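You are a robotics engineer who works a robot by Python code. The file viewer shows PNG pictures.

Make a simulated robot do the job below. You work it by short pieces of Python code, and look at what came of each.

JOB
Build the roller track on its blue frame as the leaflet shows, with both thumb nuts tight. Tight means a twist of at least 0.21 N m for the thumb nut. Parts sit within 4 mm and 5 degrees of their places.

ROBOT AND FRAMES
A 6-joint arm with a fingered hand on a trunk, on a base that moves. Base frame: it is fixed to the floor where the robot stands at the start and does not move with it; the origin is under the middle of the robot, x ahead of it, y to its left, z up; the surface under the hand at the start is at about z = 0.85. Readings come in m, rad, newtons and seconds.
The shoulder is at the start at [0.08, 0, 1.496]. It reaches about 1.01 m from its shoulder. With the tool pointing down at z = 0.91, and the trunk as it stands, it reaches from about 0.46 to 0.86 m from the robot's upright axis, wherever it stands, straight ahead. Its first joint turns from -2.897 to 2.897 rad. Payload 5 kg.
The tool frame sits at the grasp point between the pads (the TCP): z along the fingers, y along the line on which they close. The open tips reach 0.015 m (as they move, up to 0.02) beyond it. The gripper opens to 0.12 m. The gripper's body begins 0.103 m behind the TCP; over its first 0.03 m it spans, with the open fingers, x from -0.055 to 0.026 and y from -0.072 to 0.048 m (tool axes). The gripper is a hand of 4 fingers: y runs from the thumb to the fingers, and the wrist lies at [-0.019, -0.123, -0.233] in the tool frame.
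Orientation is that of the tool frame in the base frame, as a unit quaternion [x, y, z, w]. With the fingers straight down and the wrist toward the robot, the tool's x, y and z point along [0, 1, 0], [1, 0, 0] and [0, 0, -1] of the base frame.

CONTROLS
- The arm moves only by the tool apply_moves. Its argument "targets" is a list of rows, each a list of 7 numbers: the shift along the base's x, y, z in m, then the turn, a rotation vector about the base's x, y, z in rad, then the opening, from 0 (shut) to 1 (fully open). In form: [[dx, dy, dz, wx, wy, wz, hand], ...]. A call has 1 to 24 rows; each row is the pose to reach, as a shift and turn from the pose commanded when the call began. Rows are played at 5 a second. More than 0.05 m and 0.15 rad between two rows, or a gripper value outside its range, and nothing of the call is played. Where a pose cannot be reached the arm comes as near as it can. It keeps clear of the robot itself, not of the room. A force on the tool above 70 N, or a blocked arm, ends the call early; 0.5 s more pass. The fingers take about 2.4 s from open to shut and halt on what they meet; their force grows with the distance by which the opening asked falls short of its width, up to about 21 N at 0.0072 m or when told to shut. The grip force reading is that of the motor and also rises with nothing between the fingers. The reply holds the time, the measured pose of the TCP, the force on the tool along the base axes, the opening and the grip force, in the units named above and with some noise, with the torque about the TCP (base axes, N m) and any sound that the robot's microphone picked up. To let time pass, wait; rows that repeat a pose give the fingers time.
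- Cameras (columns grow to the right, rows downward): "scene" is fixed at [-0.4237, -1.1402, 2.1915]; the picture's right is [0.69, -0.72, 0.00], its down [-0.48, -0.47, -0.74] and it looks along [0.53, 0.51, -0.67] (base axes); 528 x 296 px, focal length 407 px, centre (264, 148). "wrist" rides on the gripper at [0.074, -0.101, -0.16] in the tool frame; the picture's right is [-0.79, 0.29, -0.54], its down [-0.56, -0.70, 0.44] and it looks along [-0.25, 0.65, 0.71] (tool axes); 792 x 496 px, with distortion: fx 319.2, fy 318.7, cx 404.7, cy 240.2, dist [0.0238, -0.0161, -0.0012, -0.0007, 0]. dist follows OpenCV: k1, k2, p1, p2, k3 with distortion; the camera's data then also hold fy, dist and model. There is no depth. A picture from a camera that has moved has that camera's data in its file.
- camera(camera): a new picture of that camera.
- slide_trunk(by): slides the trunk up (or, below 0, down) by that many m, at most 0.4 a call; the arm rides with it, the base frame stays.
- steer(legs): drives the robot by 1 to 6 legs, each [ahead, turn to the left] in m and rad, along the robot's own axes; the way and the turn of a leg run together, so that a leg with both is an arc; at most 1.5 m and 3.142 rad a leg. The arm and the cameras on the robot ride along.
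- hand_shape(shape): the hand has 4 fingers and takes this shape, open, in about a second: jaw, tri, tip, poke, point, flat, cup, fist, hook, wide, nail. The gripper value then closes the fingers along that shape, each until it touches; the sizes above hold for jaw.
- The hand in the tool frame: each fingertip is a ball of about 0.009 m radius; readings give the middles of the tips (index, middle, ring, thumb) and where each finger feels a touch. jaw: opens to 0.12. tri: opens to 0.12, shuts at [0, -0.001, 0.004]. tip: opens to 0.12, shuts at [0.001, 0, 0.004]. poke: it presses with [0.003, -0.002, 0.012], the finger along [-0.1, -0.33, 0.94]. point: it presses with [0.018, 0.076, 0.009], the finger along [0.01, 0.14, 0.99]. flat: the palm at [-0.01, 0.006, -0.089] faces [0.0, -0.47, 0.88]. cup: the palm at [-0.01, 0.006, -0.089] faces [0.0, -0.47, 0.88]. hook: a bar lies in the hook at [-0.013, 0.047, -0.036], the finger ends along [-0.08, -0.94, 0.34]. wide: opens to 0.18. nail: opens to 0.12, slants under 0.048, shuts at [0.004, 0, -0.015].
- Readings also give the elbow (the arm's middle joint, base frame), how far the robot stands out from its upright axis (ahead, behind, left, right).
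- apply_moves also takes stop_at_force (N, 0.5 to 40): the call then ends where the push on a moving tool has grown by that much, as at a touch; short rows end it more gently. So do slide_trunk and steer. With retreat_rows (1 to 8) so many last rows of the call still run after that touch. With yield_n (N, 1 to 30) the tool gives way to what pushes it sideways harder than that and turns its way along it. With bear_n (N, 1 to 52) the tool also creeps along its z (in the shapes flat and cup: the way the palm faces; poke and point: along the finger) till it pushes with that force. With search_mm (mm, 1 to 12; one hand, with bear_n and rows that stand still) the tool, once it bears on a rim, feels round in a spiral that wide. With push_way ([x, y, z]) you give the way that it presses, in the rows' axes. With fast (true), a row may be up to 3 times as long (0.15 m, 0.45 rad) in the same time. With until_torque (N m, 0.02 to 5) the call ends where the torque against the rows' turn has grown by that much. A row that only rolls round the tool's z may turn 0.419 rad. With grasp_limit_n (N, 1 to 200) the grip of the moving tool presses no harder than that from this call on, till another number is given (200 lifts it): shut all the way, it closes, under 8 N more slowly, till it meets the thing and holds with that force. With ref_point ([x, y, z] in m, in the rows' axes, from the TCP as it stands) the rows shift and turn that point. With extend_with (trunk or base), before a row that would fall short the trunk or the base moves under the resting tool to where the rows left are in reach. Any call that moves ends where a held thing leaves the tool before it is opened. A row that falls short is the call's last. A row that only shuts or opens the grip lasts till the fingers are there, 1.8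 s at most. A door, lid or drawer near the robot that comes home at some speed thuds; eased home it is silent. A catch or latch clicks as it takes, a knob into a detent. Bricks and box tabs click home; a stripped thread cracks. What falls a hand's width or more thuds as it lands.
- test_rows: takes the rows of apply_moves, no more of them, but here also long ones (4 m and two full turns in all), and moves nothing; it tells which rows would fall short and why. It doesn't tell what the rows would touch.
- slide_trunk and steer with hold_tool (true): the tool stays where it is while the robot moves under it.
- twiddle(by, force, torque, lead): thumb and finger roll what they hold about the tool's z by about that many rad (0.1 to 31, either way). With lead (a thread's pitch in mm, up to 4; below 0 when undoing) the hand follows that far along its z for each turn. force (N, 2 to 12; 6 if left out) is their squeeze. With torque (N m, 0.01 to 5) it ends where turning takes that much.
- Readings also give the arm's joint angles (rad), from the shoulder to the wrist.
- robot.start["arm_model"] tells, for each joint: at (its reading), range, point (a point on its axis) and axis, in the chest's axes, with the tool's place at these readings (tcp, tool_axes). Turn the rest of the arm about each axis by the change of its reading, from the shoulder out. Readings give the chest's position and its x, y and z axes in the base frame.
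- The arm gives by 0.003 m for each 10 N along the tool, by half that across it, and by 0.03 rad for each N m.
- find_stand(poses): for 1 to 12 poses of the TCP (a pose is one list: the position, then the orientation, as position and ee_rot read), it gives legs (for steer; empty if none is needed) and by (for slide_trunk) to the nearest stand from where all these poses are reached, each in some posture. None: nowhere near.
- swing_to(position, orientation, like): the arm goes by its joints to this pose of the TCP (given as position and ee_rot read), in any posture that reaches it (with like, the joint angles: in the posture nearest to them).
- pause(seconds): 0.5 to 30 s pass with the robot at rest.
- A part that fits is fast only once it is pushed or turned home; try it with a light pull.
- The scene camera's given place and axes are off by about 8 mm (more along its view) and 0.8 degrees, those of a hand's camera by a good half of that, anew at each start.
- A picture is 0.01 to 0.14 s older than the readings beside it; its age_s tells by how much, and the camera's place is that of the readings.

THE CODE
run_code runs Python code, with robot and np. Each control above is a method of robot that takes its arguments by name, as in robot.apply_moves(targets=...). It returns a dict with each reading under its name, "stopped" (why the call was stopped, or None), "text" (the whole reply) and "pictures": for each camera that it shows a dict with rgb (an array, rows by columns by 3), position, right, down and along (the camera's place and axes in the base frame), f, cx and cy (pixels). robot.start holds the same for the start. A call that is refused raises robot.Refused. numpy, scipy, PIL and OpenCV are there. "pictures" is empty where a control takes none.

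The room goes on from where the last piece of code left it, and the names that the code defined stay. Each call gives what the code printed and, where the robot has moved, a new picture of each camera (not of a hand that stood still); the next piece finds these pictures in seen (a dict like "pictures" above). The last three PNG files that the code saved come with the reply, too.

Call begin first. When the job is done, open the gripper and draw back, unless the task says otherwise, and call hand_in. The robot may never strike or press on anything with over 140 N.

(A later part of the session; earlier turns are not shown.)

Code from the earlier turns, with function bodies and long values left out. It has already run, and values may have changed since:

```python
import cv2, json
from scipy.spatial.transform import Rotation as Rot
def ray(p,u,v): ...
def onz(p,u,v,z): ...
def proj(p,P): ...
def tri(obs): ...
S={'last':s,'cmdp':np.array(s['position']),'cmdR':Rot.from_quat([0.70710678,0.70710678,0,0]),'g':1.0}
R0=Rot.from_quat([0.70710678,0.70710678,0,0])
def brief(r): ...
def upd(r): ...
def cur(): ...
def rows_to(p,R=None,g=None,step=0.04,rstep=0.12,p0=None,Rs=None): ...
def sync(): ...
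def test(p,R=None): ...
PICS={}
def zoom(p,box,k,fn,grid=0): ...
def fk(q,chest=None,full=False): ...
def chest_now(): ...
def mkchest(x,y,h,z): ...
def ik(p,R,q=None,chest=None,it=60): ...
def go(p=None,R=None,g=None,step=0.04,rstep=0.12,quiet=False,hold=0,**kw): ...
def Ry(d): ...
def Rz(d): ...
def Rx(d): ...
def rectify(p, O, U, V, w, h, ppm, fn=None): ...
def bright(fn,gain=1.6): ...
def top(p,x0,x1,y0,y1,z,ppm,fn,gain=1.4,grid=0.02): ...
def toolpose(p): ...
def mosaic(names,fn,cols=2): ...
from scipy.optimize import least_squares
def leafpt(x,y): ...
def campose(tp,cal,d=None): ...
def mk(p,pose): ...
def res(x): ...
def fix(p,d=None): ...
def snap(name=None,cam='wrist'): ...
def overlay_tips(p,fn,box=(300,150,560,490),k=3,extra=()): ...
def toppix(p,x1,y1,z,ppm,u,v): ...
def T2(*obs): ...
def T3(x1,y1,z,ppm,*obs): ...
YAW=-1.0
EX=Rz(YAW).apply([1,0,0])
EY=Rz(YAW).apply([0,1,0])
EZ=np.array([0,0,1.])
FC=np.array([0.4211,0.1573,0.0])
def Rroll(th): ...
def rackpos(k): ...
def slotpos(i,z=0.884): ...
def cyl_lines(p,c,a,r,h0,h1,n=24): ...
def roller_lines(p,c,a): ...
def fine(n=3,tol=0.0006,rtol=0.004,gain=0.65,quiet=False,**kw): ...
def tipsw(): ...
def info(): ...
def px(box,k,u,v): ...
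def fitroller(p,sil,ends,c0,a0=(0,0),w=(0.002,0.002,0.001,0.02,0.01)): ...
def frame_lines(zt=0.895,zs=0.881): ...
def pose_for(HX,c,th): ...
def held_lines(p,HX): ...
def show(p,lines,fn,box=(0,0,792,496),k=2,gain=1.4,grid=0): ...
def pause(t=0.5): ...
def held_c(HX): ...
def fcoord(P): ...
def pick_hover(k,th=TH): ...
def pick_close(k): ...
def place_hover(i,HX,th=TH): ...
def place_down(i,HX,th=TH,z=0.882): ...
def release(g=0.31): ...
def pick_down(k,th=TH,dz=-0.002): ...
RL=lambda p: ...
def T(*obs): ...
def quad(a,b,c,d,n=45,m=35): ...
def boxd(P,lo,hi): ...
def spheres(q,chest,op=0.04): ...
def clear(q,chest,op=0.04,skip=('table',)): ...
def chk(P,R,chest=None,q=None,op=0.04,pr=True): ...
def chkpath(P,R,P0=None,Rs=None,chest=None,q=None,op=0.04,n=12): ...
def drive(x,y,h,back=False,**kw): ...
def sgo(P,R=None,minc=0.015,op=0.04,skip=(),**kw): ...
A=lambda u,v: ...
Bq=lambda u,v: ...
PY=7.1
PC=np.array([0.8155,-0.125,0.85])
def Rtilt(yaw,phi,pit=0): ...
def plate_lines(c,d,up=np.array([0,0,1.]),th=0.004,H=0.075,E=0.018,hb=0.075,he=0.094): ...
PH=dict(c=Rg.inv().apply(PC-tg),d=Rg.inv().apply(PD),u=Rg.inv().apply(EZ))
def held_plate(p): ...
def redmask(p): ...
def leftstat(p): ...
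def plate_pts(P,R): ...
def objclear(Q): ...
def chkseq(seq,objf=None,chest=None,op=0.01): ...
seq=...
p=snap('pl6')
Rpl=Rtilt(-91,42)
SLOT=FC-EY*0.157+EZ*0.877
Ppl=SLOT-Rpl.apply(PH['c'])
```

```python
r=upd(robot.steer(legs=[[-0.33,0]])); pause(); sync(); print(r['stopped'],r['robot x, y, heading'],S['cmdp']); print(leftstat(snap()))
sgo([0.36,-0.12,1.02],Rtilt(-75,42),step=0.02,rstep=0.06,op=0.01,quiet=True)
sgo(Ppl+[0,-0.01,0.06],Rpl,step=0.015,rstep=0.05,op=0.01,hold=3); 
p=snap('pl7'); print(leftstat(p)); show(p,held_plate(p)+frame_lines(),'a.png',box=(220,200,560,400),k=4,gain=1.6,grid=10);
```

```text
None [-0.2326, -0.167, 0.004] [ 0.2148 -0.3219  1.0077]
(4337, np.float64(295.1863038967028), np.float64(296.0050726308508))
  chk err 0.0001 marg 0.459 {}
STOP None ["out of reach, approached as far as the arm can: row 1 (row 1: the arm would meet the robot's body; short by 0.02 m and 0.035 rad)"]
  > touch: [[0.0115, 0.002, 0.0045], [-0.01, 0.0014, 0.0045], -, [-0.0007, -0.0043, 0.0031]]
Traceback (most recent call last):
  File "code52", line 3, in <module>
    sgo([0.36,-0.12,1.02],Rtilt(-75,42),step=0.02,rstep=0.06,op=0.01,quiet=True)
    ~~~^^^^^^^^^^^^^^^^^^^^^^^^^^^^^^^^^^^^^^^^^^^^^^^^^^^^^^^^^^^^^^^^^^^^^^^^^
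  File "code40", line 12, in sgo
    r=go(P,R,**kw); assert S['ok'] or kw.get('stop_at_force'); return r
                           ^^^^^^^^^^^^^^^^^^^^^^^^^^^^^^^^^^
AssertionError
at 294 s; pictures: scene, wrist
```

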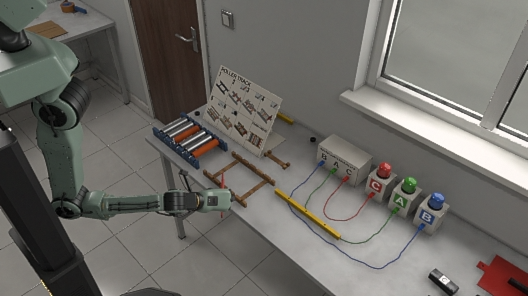

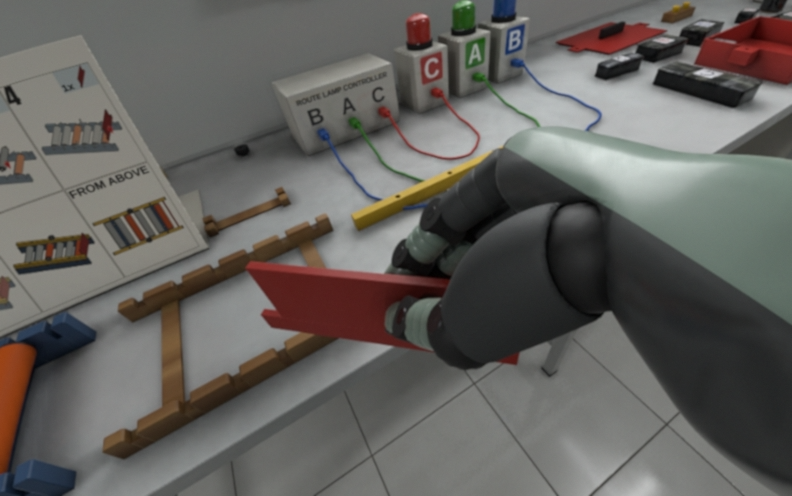

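```python
pause(); sync()
test([0.40,-0.30,1.02],S['cmdR'])
sgo([0.40,-0.30,1.02],step=0.02,op=0.01,quiet=True)
test([0.38,-0.12,1.02],Rtilt(-75,42))
sgo([0.38,-0.12,1.02],Rtilt(-75,42),step=0.02,rstep=0.06,op=0.01,quiet=True)
sgo(Ppl+[0,-0.01,0.06],Rpl,step=0.015,rstep=0.05,op=0.01,hold=3); 
p=snap('pl7'); print(leftstat(p)); show(p,held_plate(p)+frame_lines(),'a.png',box=(220,200,560,400),k=4,gain=1.6,grid=10);
```

```text
every row is in reach
fingertips at the last pose, as now bent (base frame): [[0.414, -0.3, 1.026], [0.403, -0.312, 1.011], [0.34, -0.35, 1.057], [0.394, -0.293, 1.019]]
  chk err 0 marg 0.52 {}
  > touch: [[0.011, 0.0016, 0.0035], [-0.0119, 0.0016, 0.0043], -, [-0.0005, -0.0038, 0.0026]]
every row is in reach
fingertips at the last pose, as now bent (base frame): [[0.394, -0.127, 1.026], [0.377, -0.132, 1.009], [0.305, -0.137, 1.057], [0.379, -0.111, 1.019]]
  chk err 0 marg 0.67 {}
  > touch: [[0.0103, 0.0014, 0.0036], [-0.0116, 0.001, 0.0041], -, [-0.0008, -0.0032, 0.003]]
  chk err 0 marg 0.439 {'frame': (0.04, 'ftip')}
t 303.3 pos [0.3908, -0.0143, 0.9929] rot [0.934, -0.006, 0.358, 0.002] F [0.0, -0.2, -2.2] M [0.0, 0.05, -0.03] w 0.0018 gf 21.4 stop None
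  > touch: [[0.0121, 0.0015, 0.0046], [-0.0114, 0.0027, 0.0035], -, [0.0, -0.0038, 0.0032]]
 DEV [ 0.0011 -0.0049  0.0008] [0.0006 0.001  0.0048]
(3819, np.float64(296.9036396962556), np.float64(297.6195339094004))
at 303 s; pictures: scene, wrist, a.png
```

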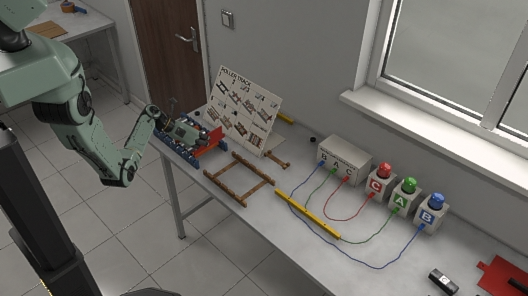

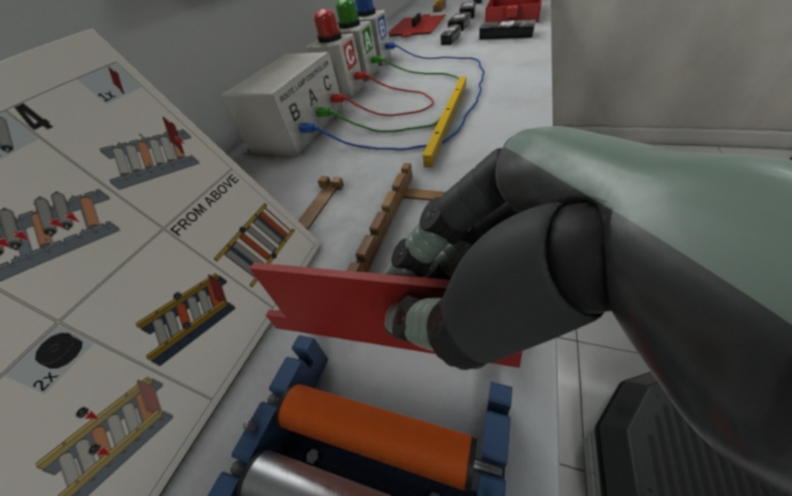

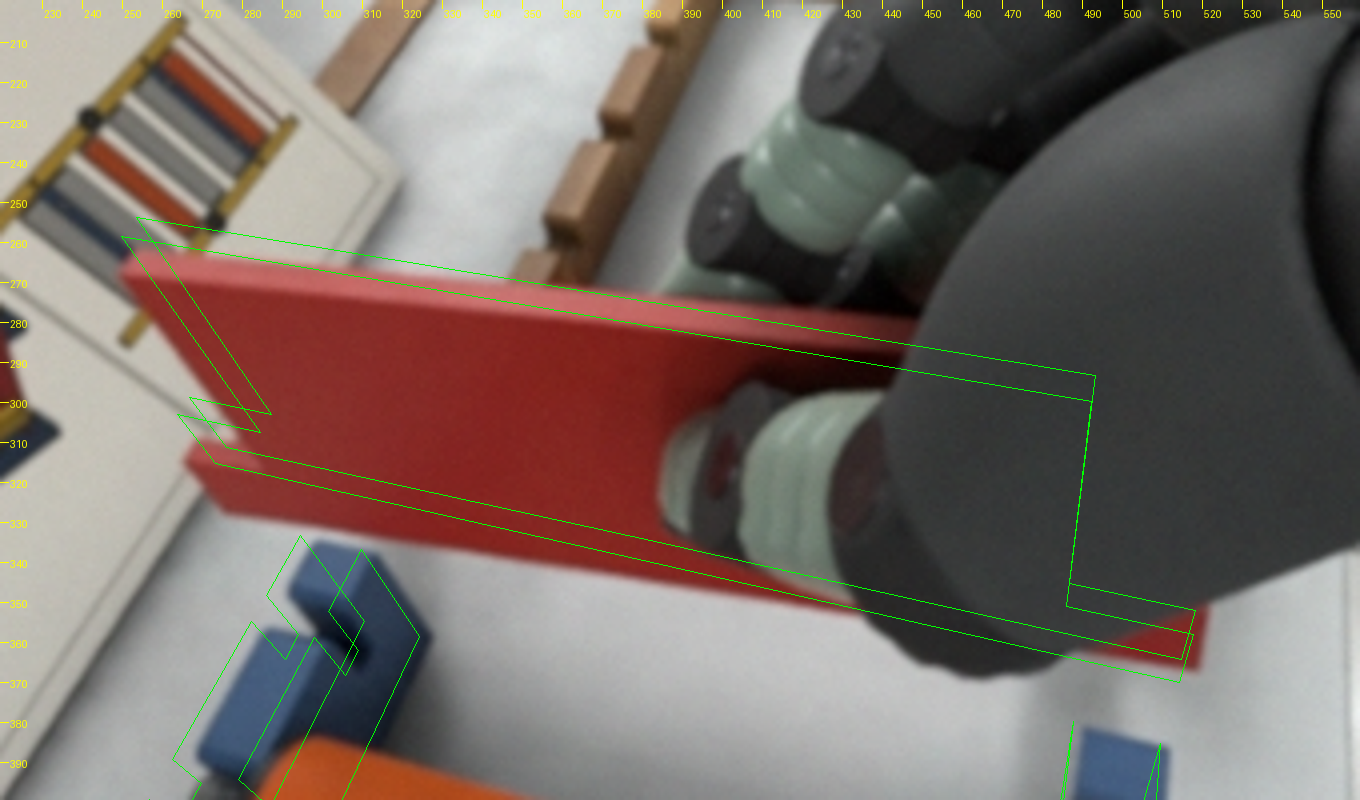

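```python
from scipy.spatial import ConvexHull
def contour_pts(score,thr,excl=None,minarea=200,up=4):
    big=cv2.resize(score.astype('f4'),None,fx=up,fy=up,interpolation=cv2.INTER_LINEAR)
    cs,_=cv2.findContours((big>thr).astype('u1'),cv2.RETR_EXTERNAL,cv2.CHAIN_APPROX_NONE)
    pts=np.vstack([c[::6,0] for c in cs if cv2.contourArea(c)>minarea*up*up]).astype(float); pts=(pts+.5)/up-.5
    if excl is not None: pts=pts[excl[np.clip(pts[:,1].round().astype(int),0,495),np.clip(pts[:,0].round().astype(int),0,791)]==0]
    return pts
def sdf_hull(uv,pts):
    eq=ConvexHull(uv).equations; return (pts@eq[:,:2].T+eq[:,2]).max(1)
def boxc(c,ax,lo,hi):
    return np.array([c+ax[0]*a+ax[1]*b+ax[2]*d for a in (lo[0],hi[0]) for b in (lo[1],hi[1]) for d in (lo[2],hi[2])])
def plate_res(p,pts,c,Rm,dim):
    th,H,E,hb,he=dim; ax=Rm.T
    return np.minimum(sdf_hull(proj(p,boxc(c,ax,(-th/2,-hb,0),(th/2,hb,H))),pts),sdf_hull(proj(p,boxc(c,ax,(-th/2,-he,0),(th/2,he,E))),pts))
def redscore(p):
    a=p['rgb'].astype(float); return (a[...,0]-a[...,1])/(a.sum(2)/3+15)
def polymask(*polys):
    m=np.zeros((496,792),'u1')
    for q in polys: cv2.fillPoly(m,[np.array(q,'i4')],1)
    return m
HM_open=polymask([(370,345),(380,315),(435,312),(420,296),(384,270),(398,225),(440,175),(520,115),(792,140),(792,496),(700,470),(600,335),(480,402),(440,400),(378,375)])
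HM_shut=polymask([(378,330),(385,292),(440,290),(440,284),(380,278),(395,235),(440,185),(520,115),(792,140),(792,496),(700,470),(600,335),(492,370),(440,372)])
def near(pts,p,c,Rm,dim,t=15): return pts[np.abs(plate_res(p,pts,c,Rm,dim))<t]
dim0=np.array([0.004,0.075,0.018,0.075,0.094]); R_=Rz(PY).as_matrix()
data=[]
for n in ('v1','v2','v3','pl0','pl1','pl2'):
    p=PICS[n]; pts=near(contour_pts(redscore(p),0.33,HM_open),p,PC,R_,dim0,6); data.append((p,pts))
def f(x):
    o=[]
    for i,(p,pts) in enumerate(data):
        o.append(plate_res(p,pts,x[:3]+x[9+3*i:12+3*i],Rz(x[3]).as_matrix(),x[4:9])/0.5/np.sqrt(len(pts)/40))
    return np.concatenate(o+[x[9:]/0.001])
so=least_squares(f,np.r_[PC,PY,dim0,np.zeros(18)],x_scale=np.r_[[1e-3]*3,0.3,[1e-3]*23],loss='soft_l1'); print(so.x[:9],so.x[9:].reshape(-1,3),np.std(so.fun))
DIM=so.x[4:9]
def fit_held_plate(p):
    t,Rt=p['tp']; c0=t+Rt.apply(PH['c']); d=Rt.apply(PH['d']);u=Rt.apply(PH['u']); Rm0=np.array([np.cross(d,u),d,u]).T
    pts=near(contour_pts(redscore(p),0.33,HM_shut,30),p,c0,Rm0,DIM,14)
    ft=np.array(S['last']['fingertips']); mid=t+Rt.apply(((ft[0]+ft[1])/2+ft[3])/2)
    def f(x):
        Rm=Rot.from_rotvec(x[3:]).as_matrix()@Rm0; c=c0+x[:3]
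        return np.r_[plate_res(p,pts,c,Rm,DIM)/0.5/np.sqrt(len(pts)/40),(mid-c)@Rm[:,0]/0.0005,x[3:]/0.2]
    so=least_squares(f,np.zeros(6),x_scale=[1e-3]*3+[1e-2]*3,loss='soft_l1'); x=so.x; Rm=Rot.from_rotvec(x[3:]).as_matrix()@Rm0; c=c0+x[:3]
    print('dx',x,'rms',np.std(so.fun),'sd',np.sqrt(np.diag(np.linalg.inv(so.jac.T@so.jac))),'grip pt in plate',(mid-c)@Rm)
    PH.update(c=Rt.inv().apply(c-t),d=Rt.inv().apply(Rm[:,1]),u=Rt.inv().apply(Rm[:,2])); return pts
def held_plate(p):
    t,Rt=p['tp']; return plate_lines(t+Rt.apply(PH['c']),Rt.apply(PH['d']),Rt.apply(PH['u']),*DIM)
p=PICS['pl7']; pts=fit_held_plate(p); print(PH)
show(p,held_plate(p),'a.png',box=(220,200,560,400),k=4,gain=1.6,grid=10);
```

```text
[ 0.816  -0.1255  0.8485  7.173   0.0056  0.0759  0.0184  0.0736  0.0922] [[-0.0008  0.0003  0.0002]
 [ 0.0005  0.0006  0.0006]
 [ 0.0006 -0.0014  0.0003]
 [ 0.0001  0.0004 -0.0008]
 [-0.0002  0.0002 -0.0008]
 [-0.0003 -0.0007  0.0003]] 0.5810856189111536
dx [-0.004   0.0028  0.0004  0.0168  0.0327  0.0504] rms 3.336922681295937 sd [0.0003 0.0002 0.0004 0.0029 0.0078 0.0042] grip pt in plate [-0.     -0.0234  0.0514]
{'c': array([-0.0183, -0.0029,  0.0571]), 'd': array([ 0.7207, -0.0494,  0.6914]), 'u': array([ 0.6927,  0.0133, -0.7211])}
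at 303 s; pictures: a.png
```

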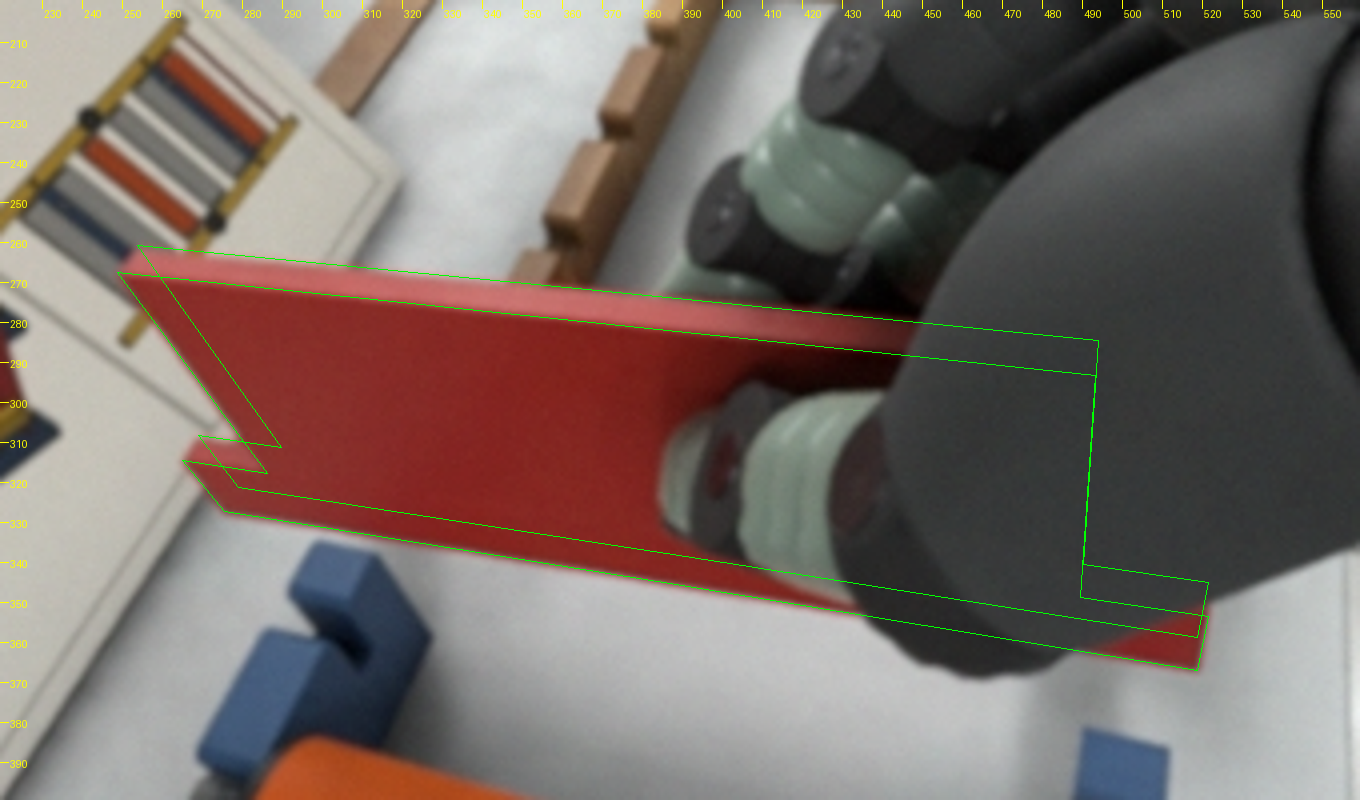

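```python
def plate_target(c,yaw=0):
    d=Rz(yaw).apply(EX); W=np.array([np.cross(d,EZ),d,EZ]).T; Hm=np.array([np.cross(PH['d'],PH['u']),PH['d'],PH['u']]).T
    R=Rot.from_matrix(W@Hm.T); return c-R.apply(PH['c']),R
def plate_now():
    t,R=cur(); c=t+R.apply(PH['c']); d=R.apply(PH['d']); u=R.apply(PH['u'])
    print('plate near end',fcoord(c-d*0.087),'far end',fcoord(c+d*0.087),'lean',u@EY)
P,R=plate_target(FC-EY*0.157+EZ*0.925); go(P,R,step=0.01,rstep=0.03,hold=2,quiet=True); fine()
P,R=plate_target(FC-EY*0.157+EZ*0.908); go(P,R,step=0.005,hold=2,quiet=True); fine(2)
p=snap('pl8'); fit_held_plate(p); plate_now()
show(p,held_plate(p)+frame_lines(),'a.png',box=(220,240,560,496),k=4,gain=1.6,grid=10);
show(p,[],'b.png',box=(220,240,560,496),k=4,gain=1.8,grid=10);
```

```text
> touch: [[0.0124, 0.0018, 0.005], [-0.0116, 0.0016, 0.0043], -, [0.0005, -0.004, 0.003]]
 DEV [ 0.0004 -0.0044  0.0002] [-0.0051  0.0025 -0.0052]
fine [ 0.3906 -0.0002  0.9807] err [-0.0013 -0.0001  0.0018] [ 0.0041 -0.0004 -0.0015]
  > touch: [[0.0118, 0.002, 0.0042], [-0.0123, 0.0029, 0.0042], -, [0.0, -0.0034, 0.0027]]
fine [0.3907 0.0003 0.9617] err [-0.0012  0.0004 -0.0002] [ 0.0015 -0.0003 -0.0003]
dx [-0.0001  0.0001 -0.0002  0.0078  0.0295 -0.0052] rms 1.2420310655972833 sd [0.0004 0.0002 0.0004 0.0031 0.0081 0.0047] grip pt in plate [-0.0002 -0.0247  0.0509]
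plate near end [-0.0883 -0.156   0.9101] far end [ 0.0856 -0.1569  0.905 ] lean -0.008795041860494915
at 309 s; pictures: scene, wrist, a.png, b.png
```

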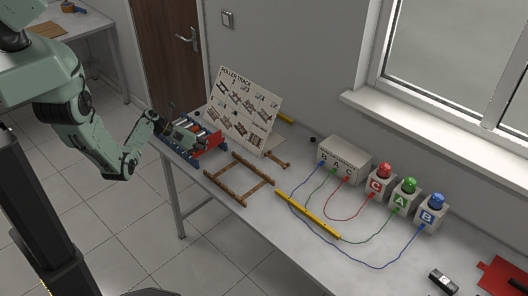

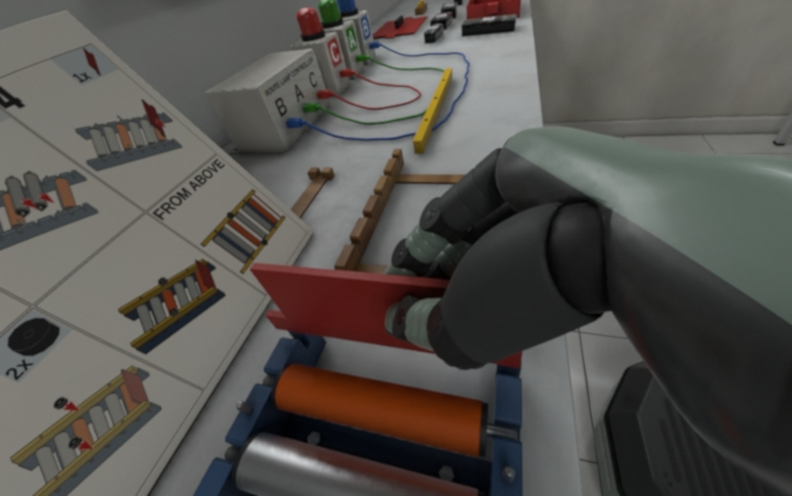

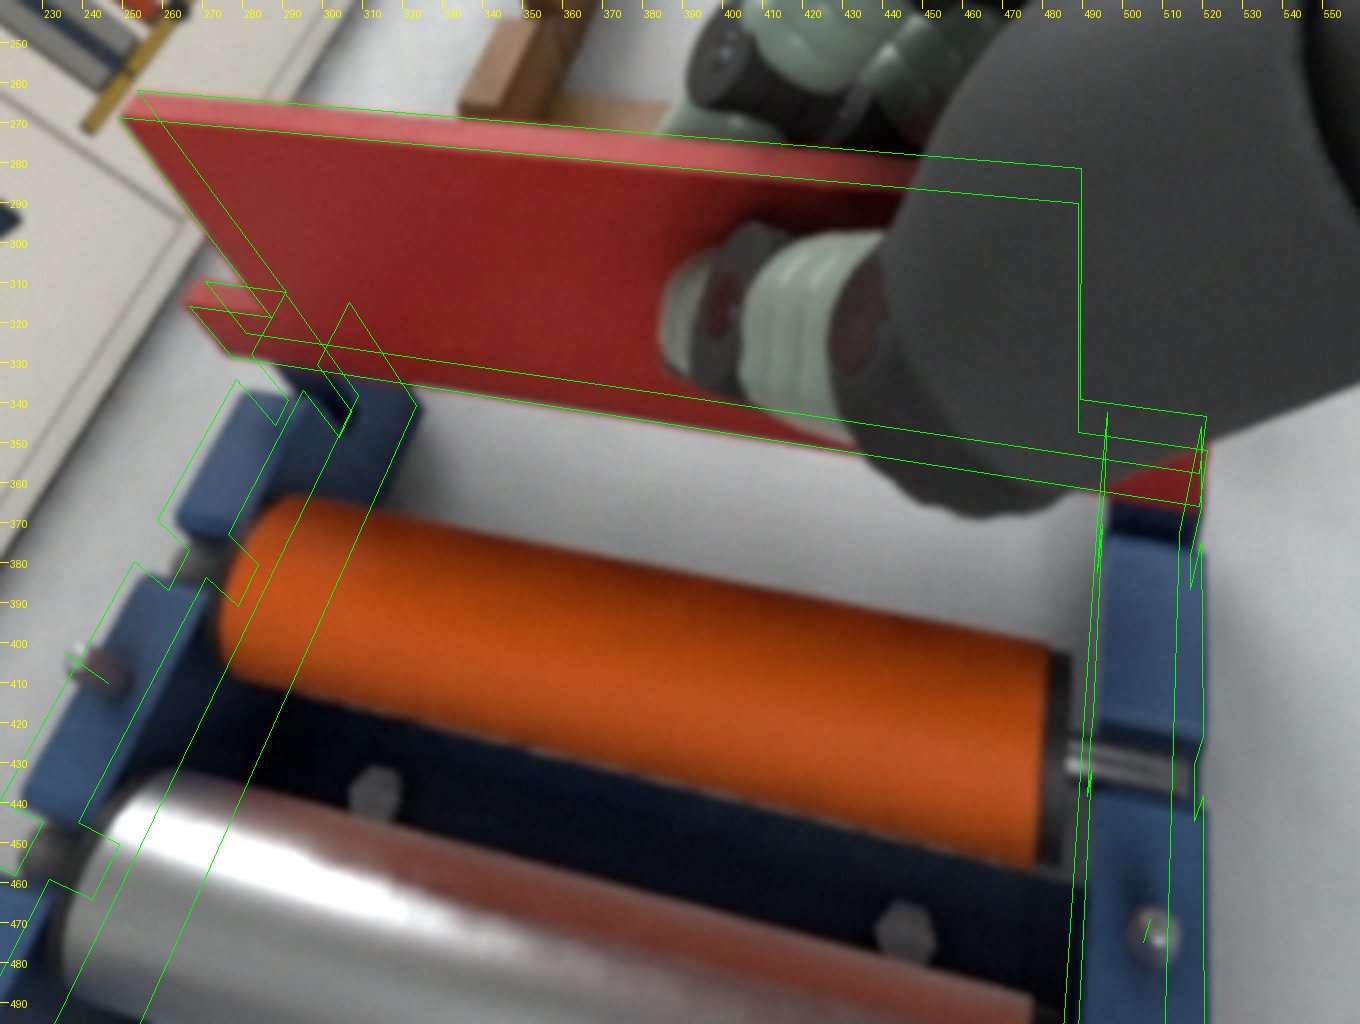

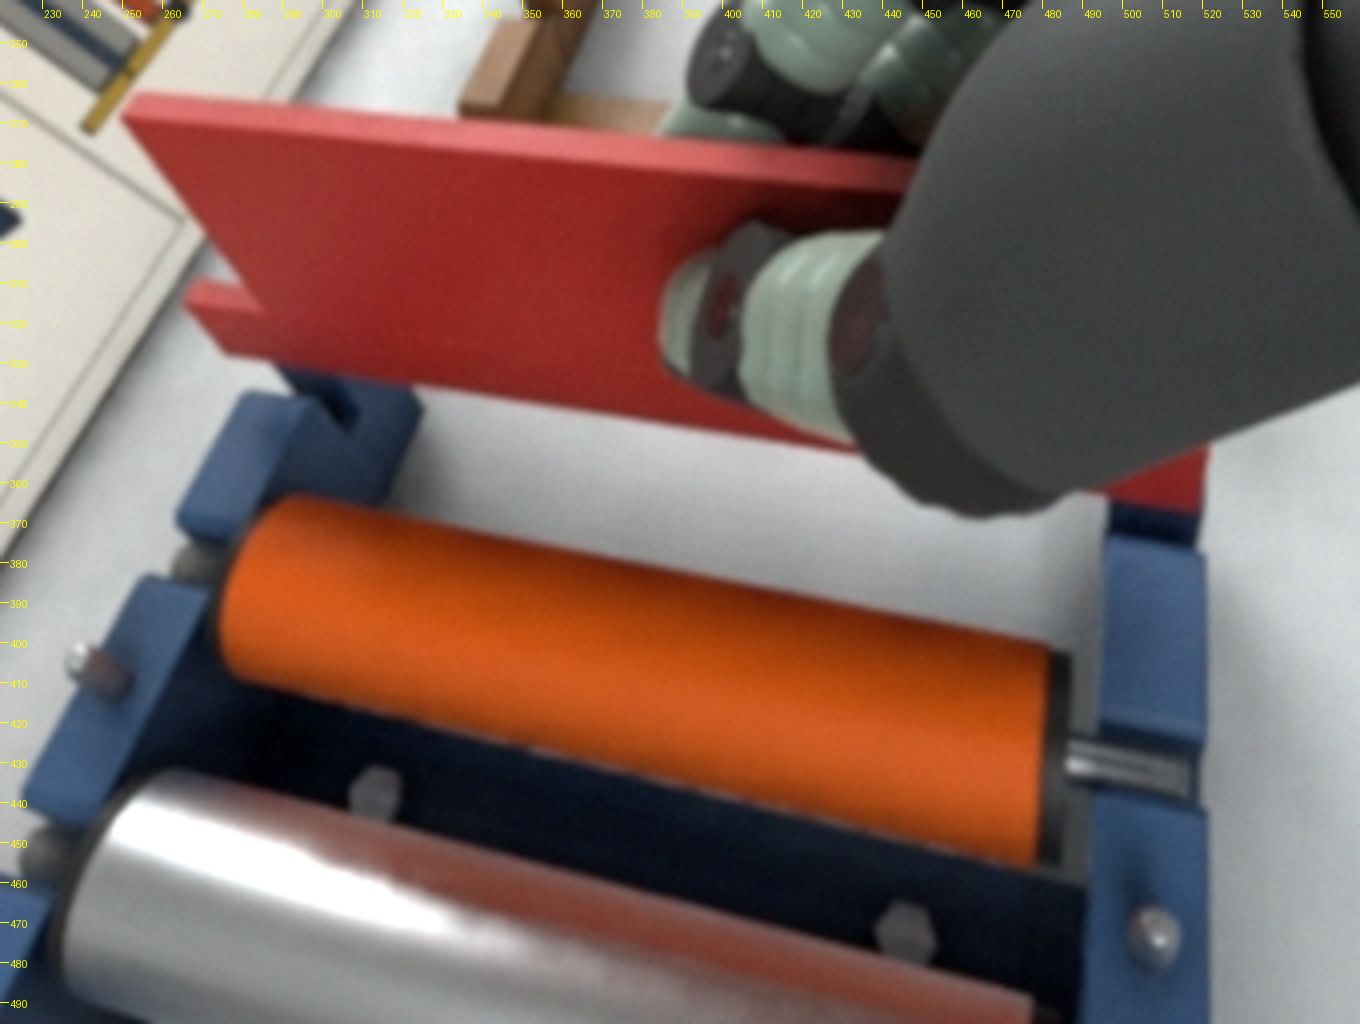

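```python
FC0=FC.copy()
def reg_frame(p,picks,box,k,sz=0.0015):
    uv=np.array([px(box,k,*a) for a,b in picks]); Q=np.array([b for a,b in picks])
    def f(x):
        Rr=Rz(YAW+np.degrees(x[3])); W=FC0+x[:3]+Rr.apply(Q)
        return np.r_[((proj(p,W)-uv)/0.7).ravel(),x/np.array([0.003,0.003,sz,0.004])]
    so=least_squares(f,np.zeros(4),x_scale=1e-3); print('frame shift',so.x,np.round(so.fun,1)); return so.x
x=reg_frame(p,[((1160,938),(-0.087,-0.096,0.910)),((78,660),(0.087,-0.096,0.910)),((375,795),(0.05,-0.096,0.858)),((905,935),(-0.05,-0.096,0.858)),((424,408),(0.079,-0.175,0.85))],(220,240),4)
FC=FC0+x[:3]; plate_now()
P,R=plate_target(FC-EY*0.157+EZ*0.901); go(P,R,step=0.003,rstep=0.01,hold=2,quiet=True,stop_at_force=3); fine(2); plate_now()
p=snap('pl9'); show(p,held_plate(p)+frame_lines(),'a.png',box=(220,240,560,496),k=4,gain=1.6,grid=10);
```

```text
frame shift [-0.0009  0.0005 -0.0015 -0.005 ] [ 0.4 -1.8 -0.9 -0.8  0.4  0.8 -0.2  1.6  0.4  0.7 -0.3  0.2 -1.  -1.2]
plate near end [-0.0874 -0.1565  0.9116] far end [ 0.0865 -0.1575  0.9065] lean -0.008795041860494915
  > touch: [[0.012, 0.0024, 0.0039], [-0.0123, 0.0026, 0.0048], -, [-0.0003, -0.0038, 0.0024]]
fine [0.3882 0.0005 0.9534] err [-0.0014 -0.0001  0.0005] [-0.0021  0.0017 -0.001 ]
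plate near end [-0.0885 -0.1572  0.9016] far end [ 0.0855 -0.1574  0.9013] lean 0.002129194858991599
at 312 s; pictures: scene, wrist, a.png
```

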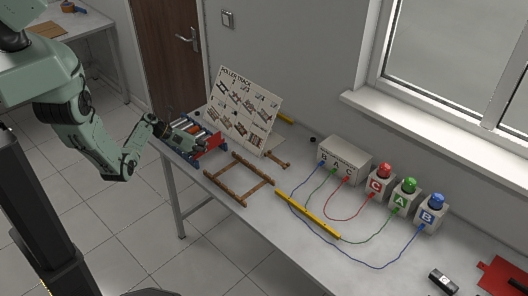

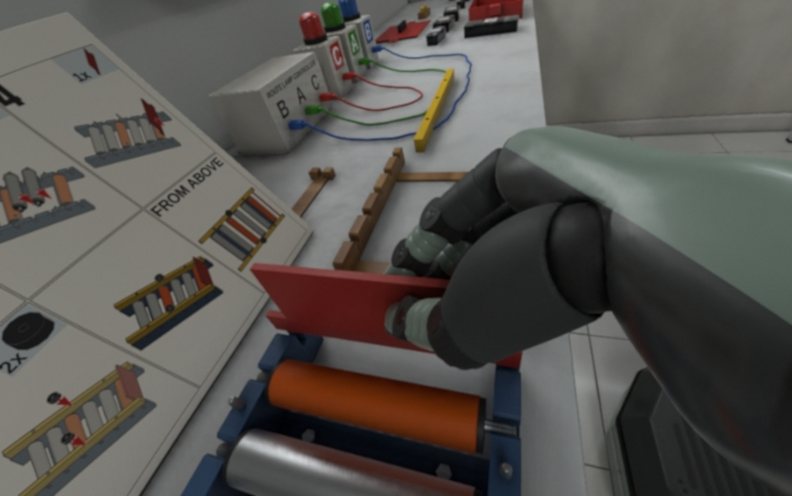

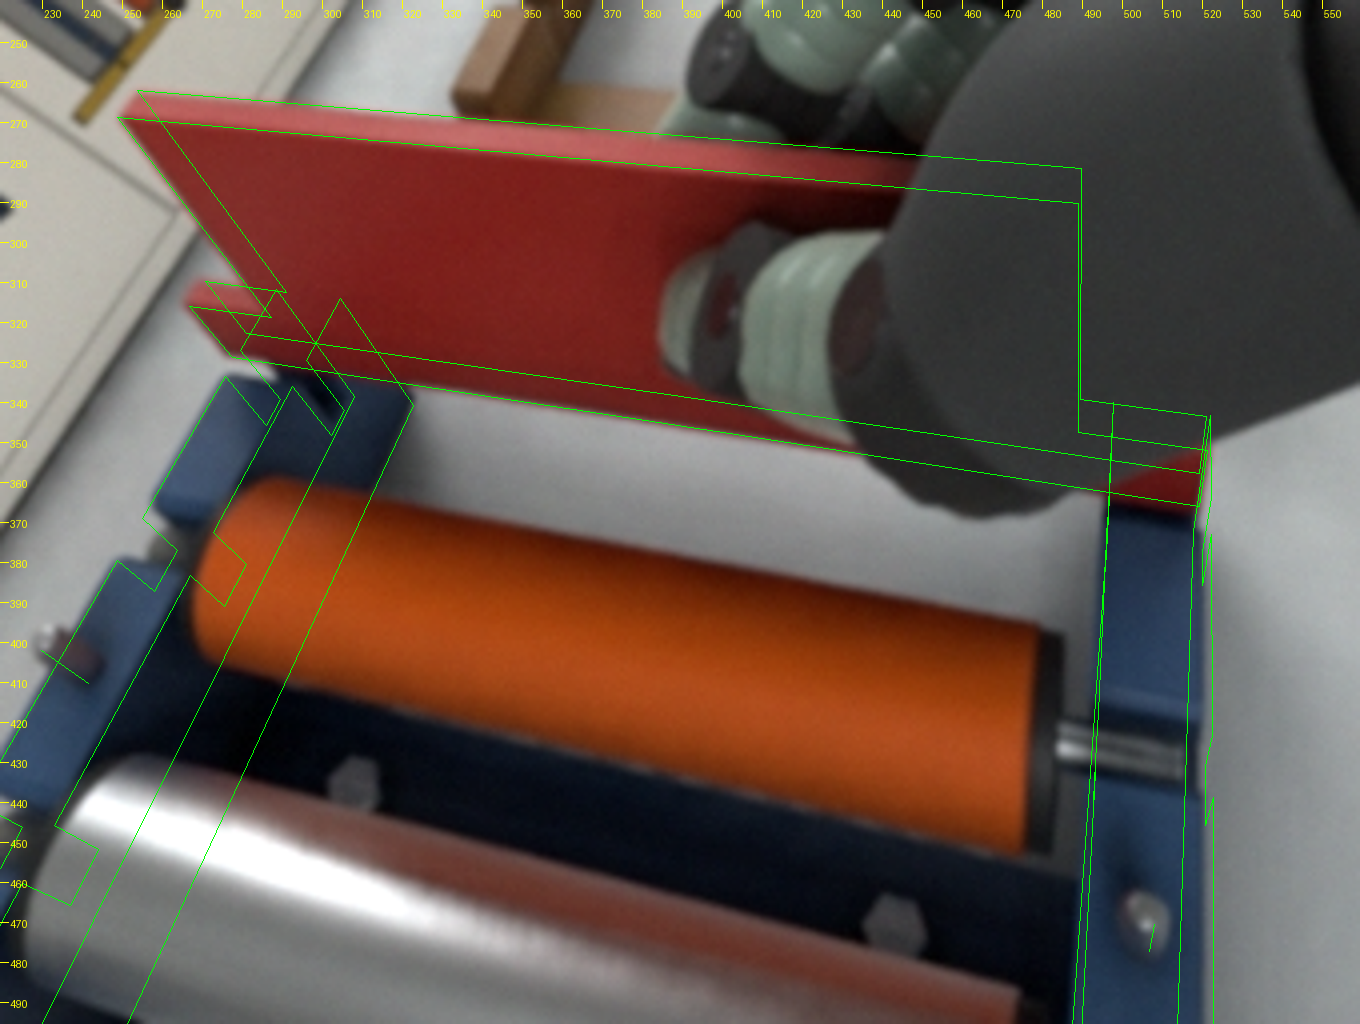

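```python
x=reg_frame(p,[((1148,922),(-0.087,-0.096,0.910)),((46,638),(0.087,-0.096,0.910)),((354,786),(0.05,-0.096,0.858)),((895,928),(-0.05,-0.096,0.858)),((412,402),(0.079,-0.175,0.85))],(220,240),4)
FC=FC0+x[:3]; print('pic pose',p['tp'][0],(p['tp'][1]*cur()[1].inv()).as_rotvec(),cur()[0]); plate_now()
for i in range(4):
    pq=snap(); print(pq['tp'][0]-cur()[0],(pq['tp'][1]*cur()[1].inv()).as_rotvec())
```

```text
frame shift [ 0.0003 -0.0006 -0.0014 -0.005 ] [ 0.2 -2.1 -0.9  0.4  0.5  0.8 -0.5  2.   1.  -0.9  0.1 -0.2 -0.9 -1.3]
pic pose [ 0.3891 -0.0004  0.9528] [-0.0011  0.0015 -0.0007] [0.3882 0.0005 0.9534]
plate near end [-0.0897 -0.156   0.9015] far end [ 0.0843 -0.1562  0.9012] lean 0.002129194858991599
[ 0.0009 -0.0009 -0.0006] [-0.0011  0.0015 -0.0007]
[ 0.0009 -0.0009 -0.0006] [-0.0011  0.0015 -0.0007]
[ 0.0009 -0.0009 -0.0006] [-0.0011  0.0015 -0.0007]
[ 0.0009 -0.0009 -0.0006] [-0.0011  0.0015 -0.0007]
at 312 s; pictures: none, as the robot has not moved
```

```python
go(S['cmdp']+EX*0.0015-EZ*0.028,step=0.002,stop_at_force=4); r=pause(0.6); sync(); plate_now(); print(r['mean force'],r['moment'])
p=snap('pl10'); show(p,held_plate(p)+frame_lines(),'a.png',box=(220,240,560,496),k=4,gain=1.6,grid=10);
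```

```text
STOP stopped in row 15: the force on the tool changed by as much as was asked; the commanded pose now lies on the row's line, as far along as the tool got []
t 315.5 pos [0.3906, -0.0, 0.9316] rot [0.922, -0.024, 0.386, 0.022] F [0.3, 0.3, 0.9] M [-0.02, 0.03, 0.02] w 0.0021 gf 21.1 stop stopped in row 15: the force on the tool changed by as much as was asked; the commanded pose now lies on the row's line, as far along as the tool got
  > touch: [[0.0096, 0.0027, 0.004], [-0.0123, 0.0022, 0.0033], -, [-0.0015, -0.0034, 0.0036]]
plate near end [-0.0873 -0.1567  0.8797] far end [ 0.0867 -0.1565  0.8794] lean 0.0029048348494996232
[-0.07, 0.05, 0.88] [0.0, 0.04, 0.01]
at 316 s; pictures: scene, wrist, a.png
```

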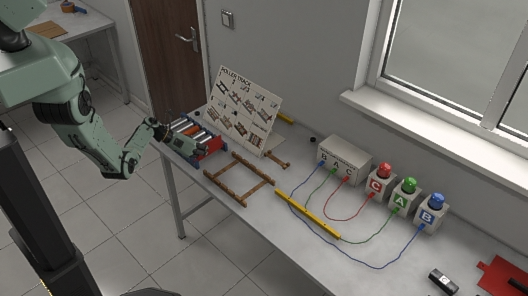

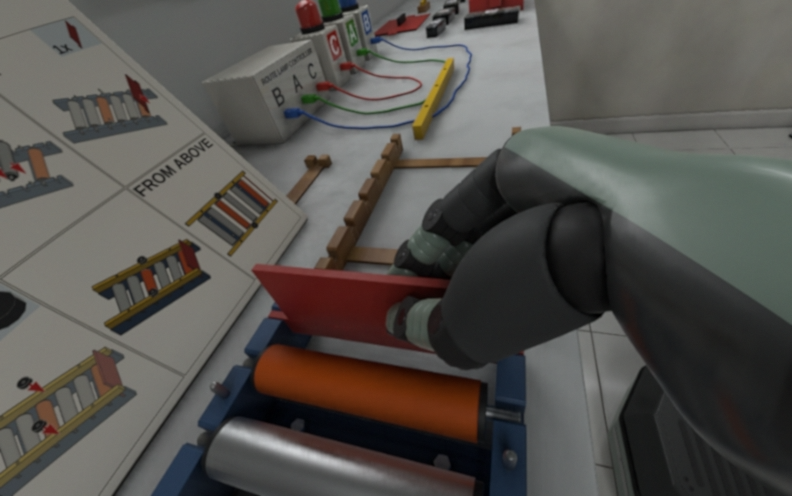

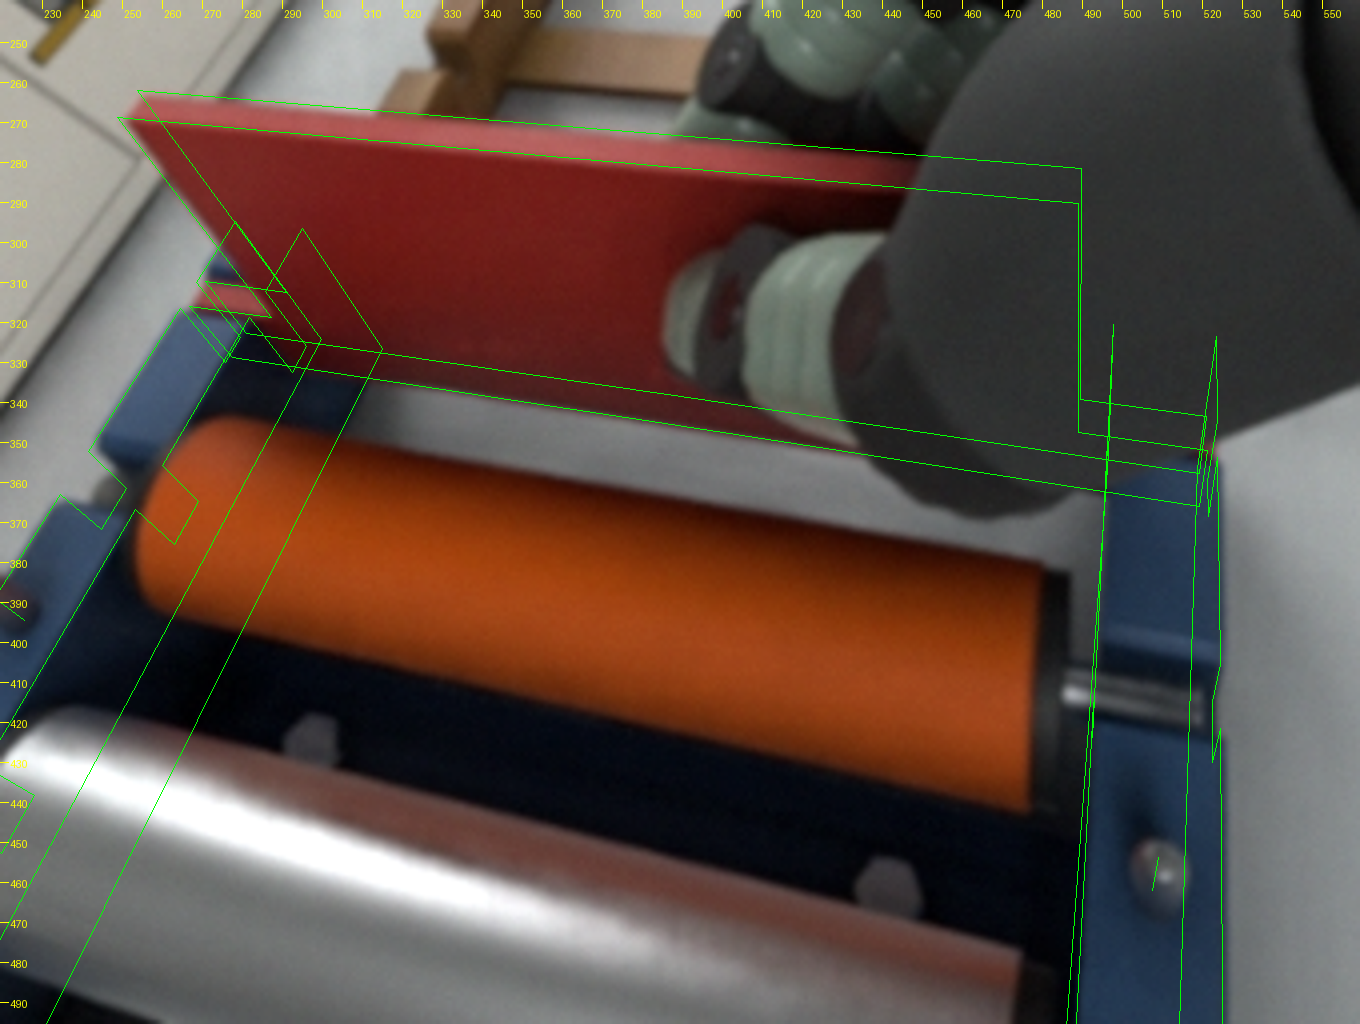

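```python
go(g=0.2,hold=2,quiet=True); ZT=S['cmdR'].apply([0,0,1])
go(S['cmdp']-ZT*0.05,step=0.008,quiet=True,stop_at_force=4); go(S['cmdp']+[0,0,0.04],quiet=True,hold=2)
FC=FC0.copy()
sgo([0.40,-0.08,1.02],Rtilt(-20,15),op=0.025,quiet=True)
sgo([0.43,-0.10,0.99],Rz(50)*Ry(0)*R0,op=0.025,hold=4)
p=snap('pl11'); show(p,frame_lines()+plate_lines(FC-EY*0.157+EZ*0.877,EX,EZ,*DIM),'a.png',box=(100,60,460,360),k=4,gain=1.6);
show(p,[],'b.png',box=(100,60,460,360),k=4,gain=1.8);
```

```text
chk err 0 marg 0.407 {}
 DEV [-0.0015  0.0005 -0.0029] [ 0.0045 -0.0001  0.0065]
  chk err 0 marg 0.603 {}
t 327.3 pos [0.4303, -0.1024, 0.9879] rot [0.341, 0.94, 0.001, -0.001] F [-0.6, 0.3, -0.7] M [-0.01, 0.02, -0.01] w 0.0253 gf 0.0 stop None
 DEV [ 0.0003 -0.0024 -0.0021] [0.0026 0.0012 0.0021]
at 327 s; pictures: scene, wrist, a.png, b.png
```

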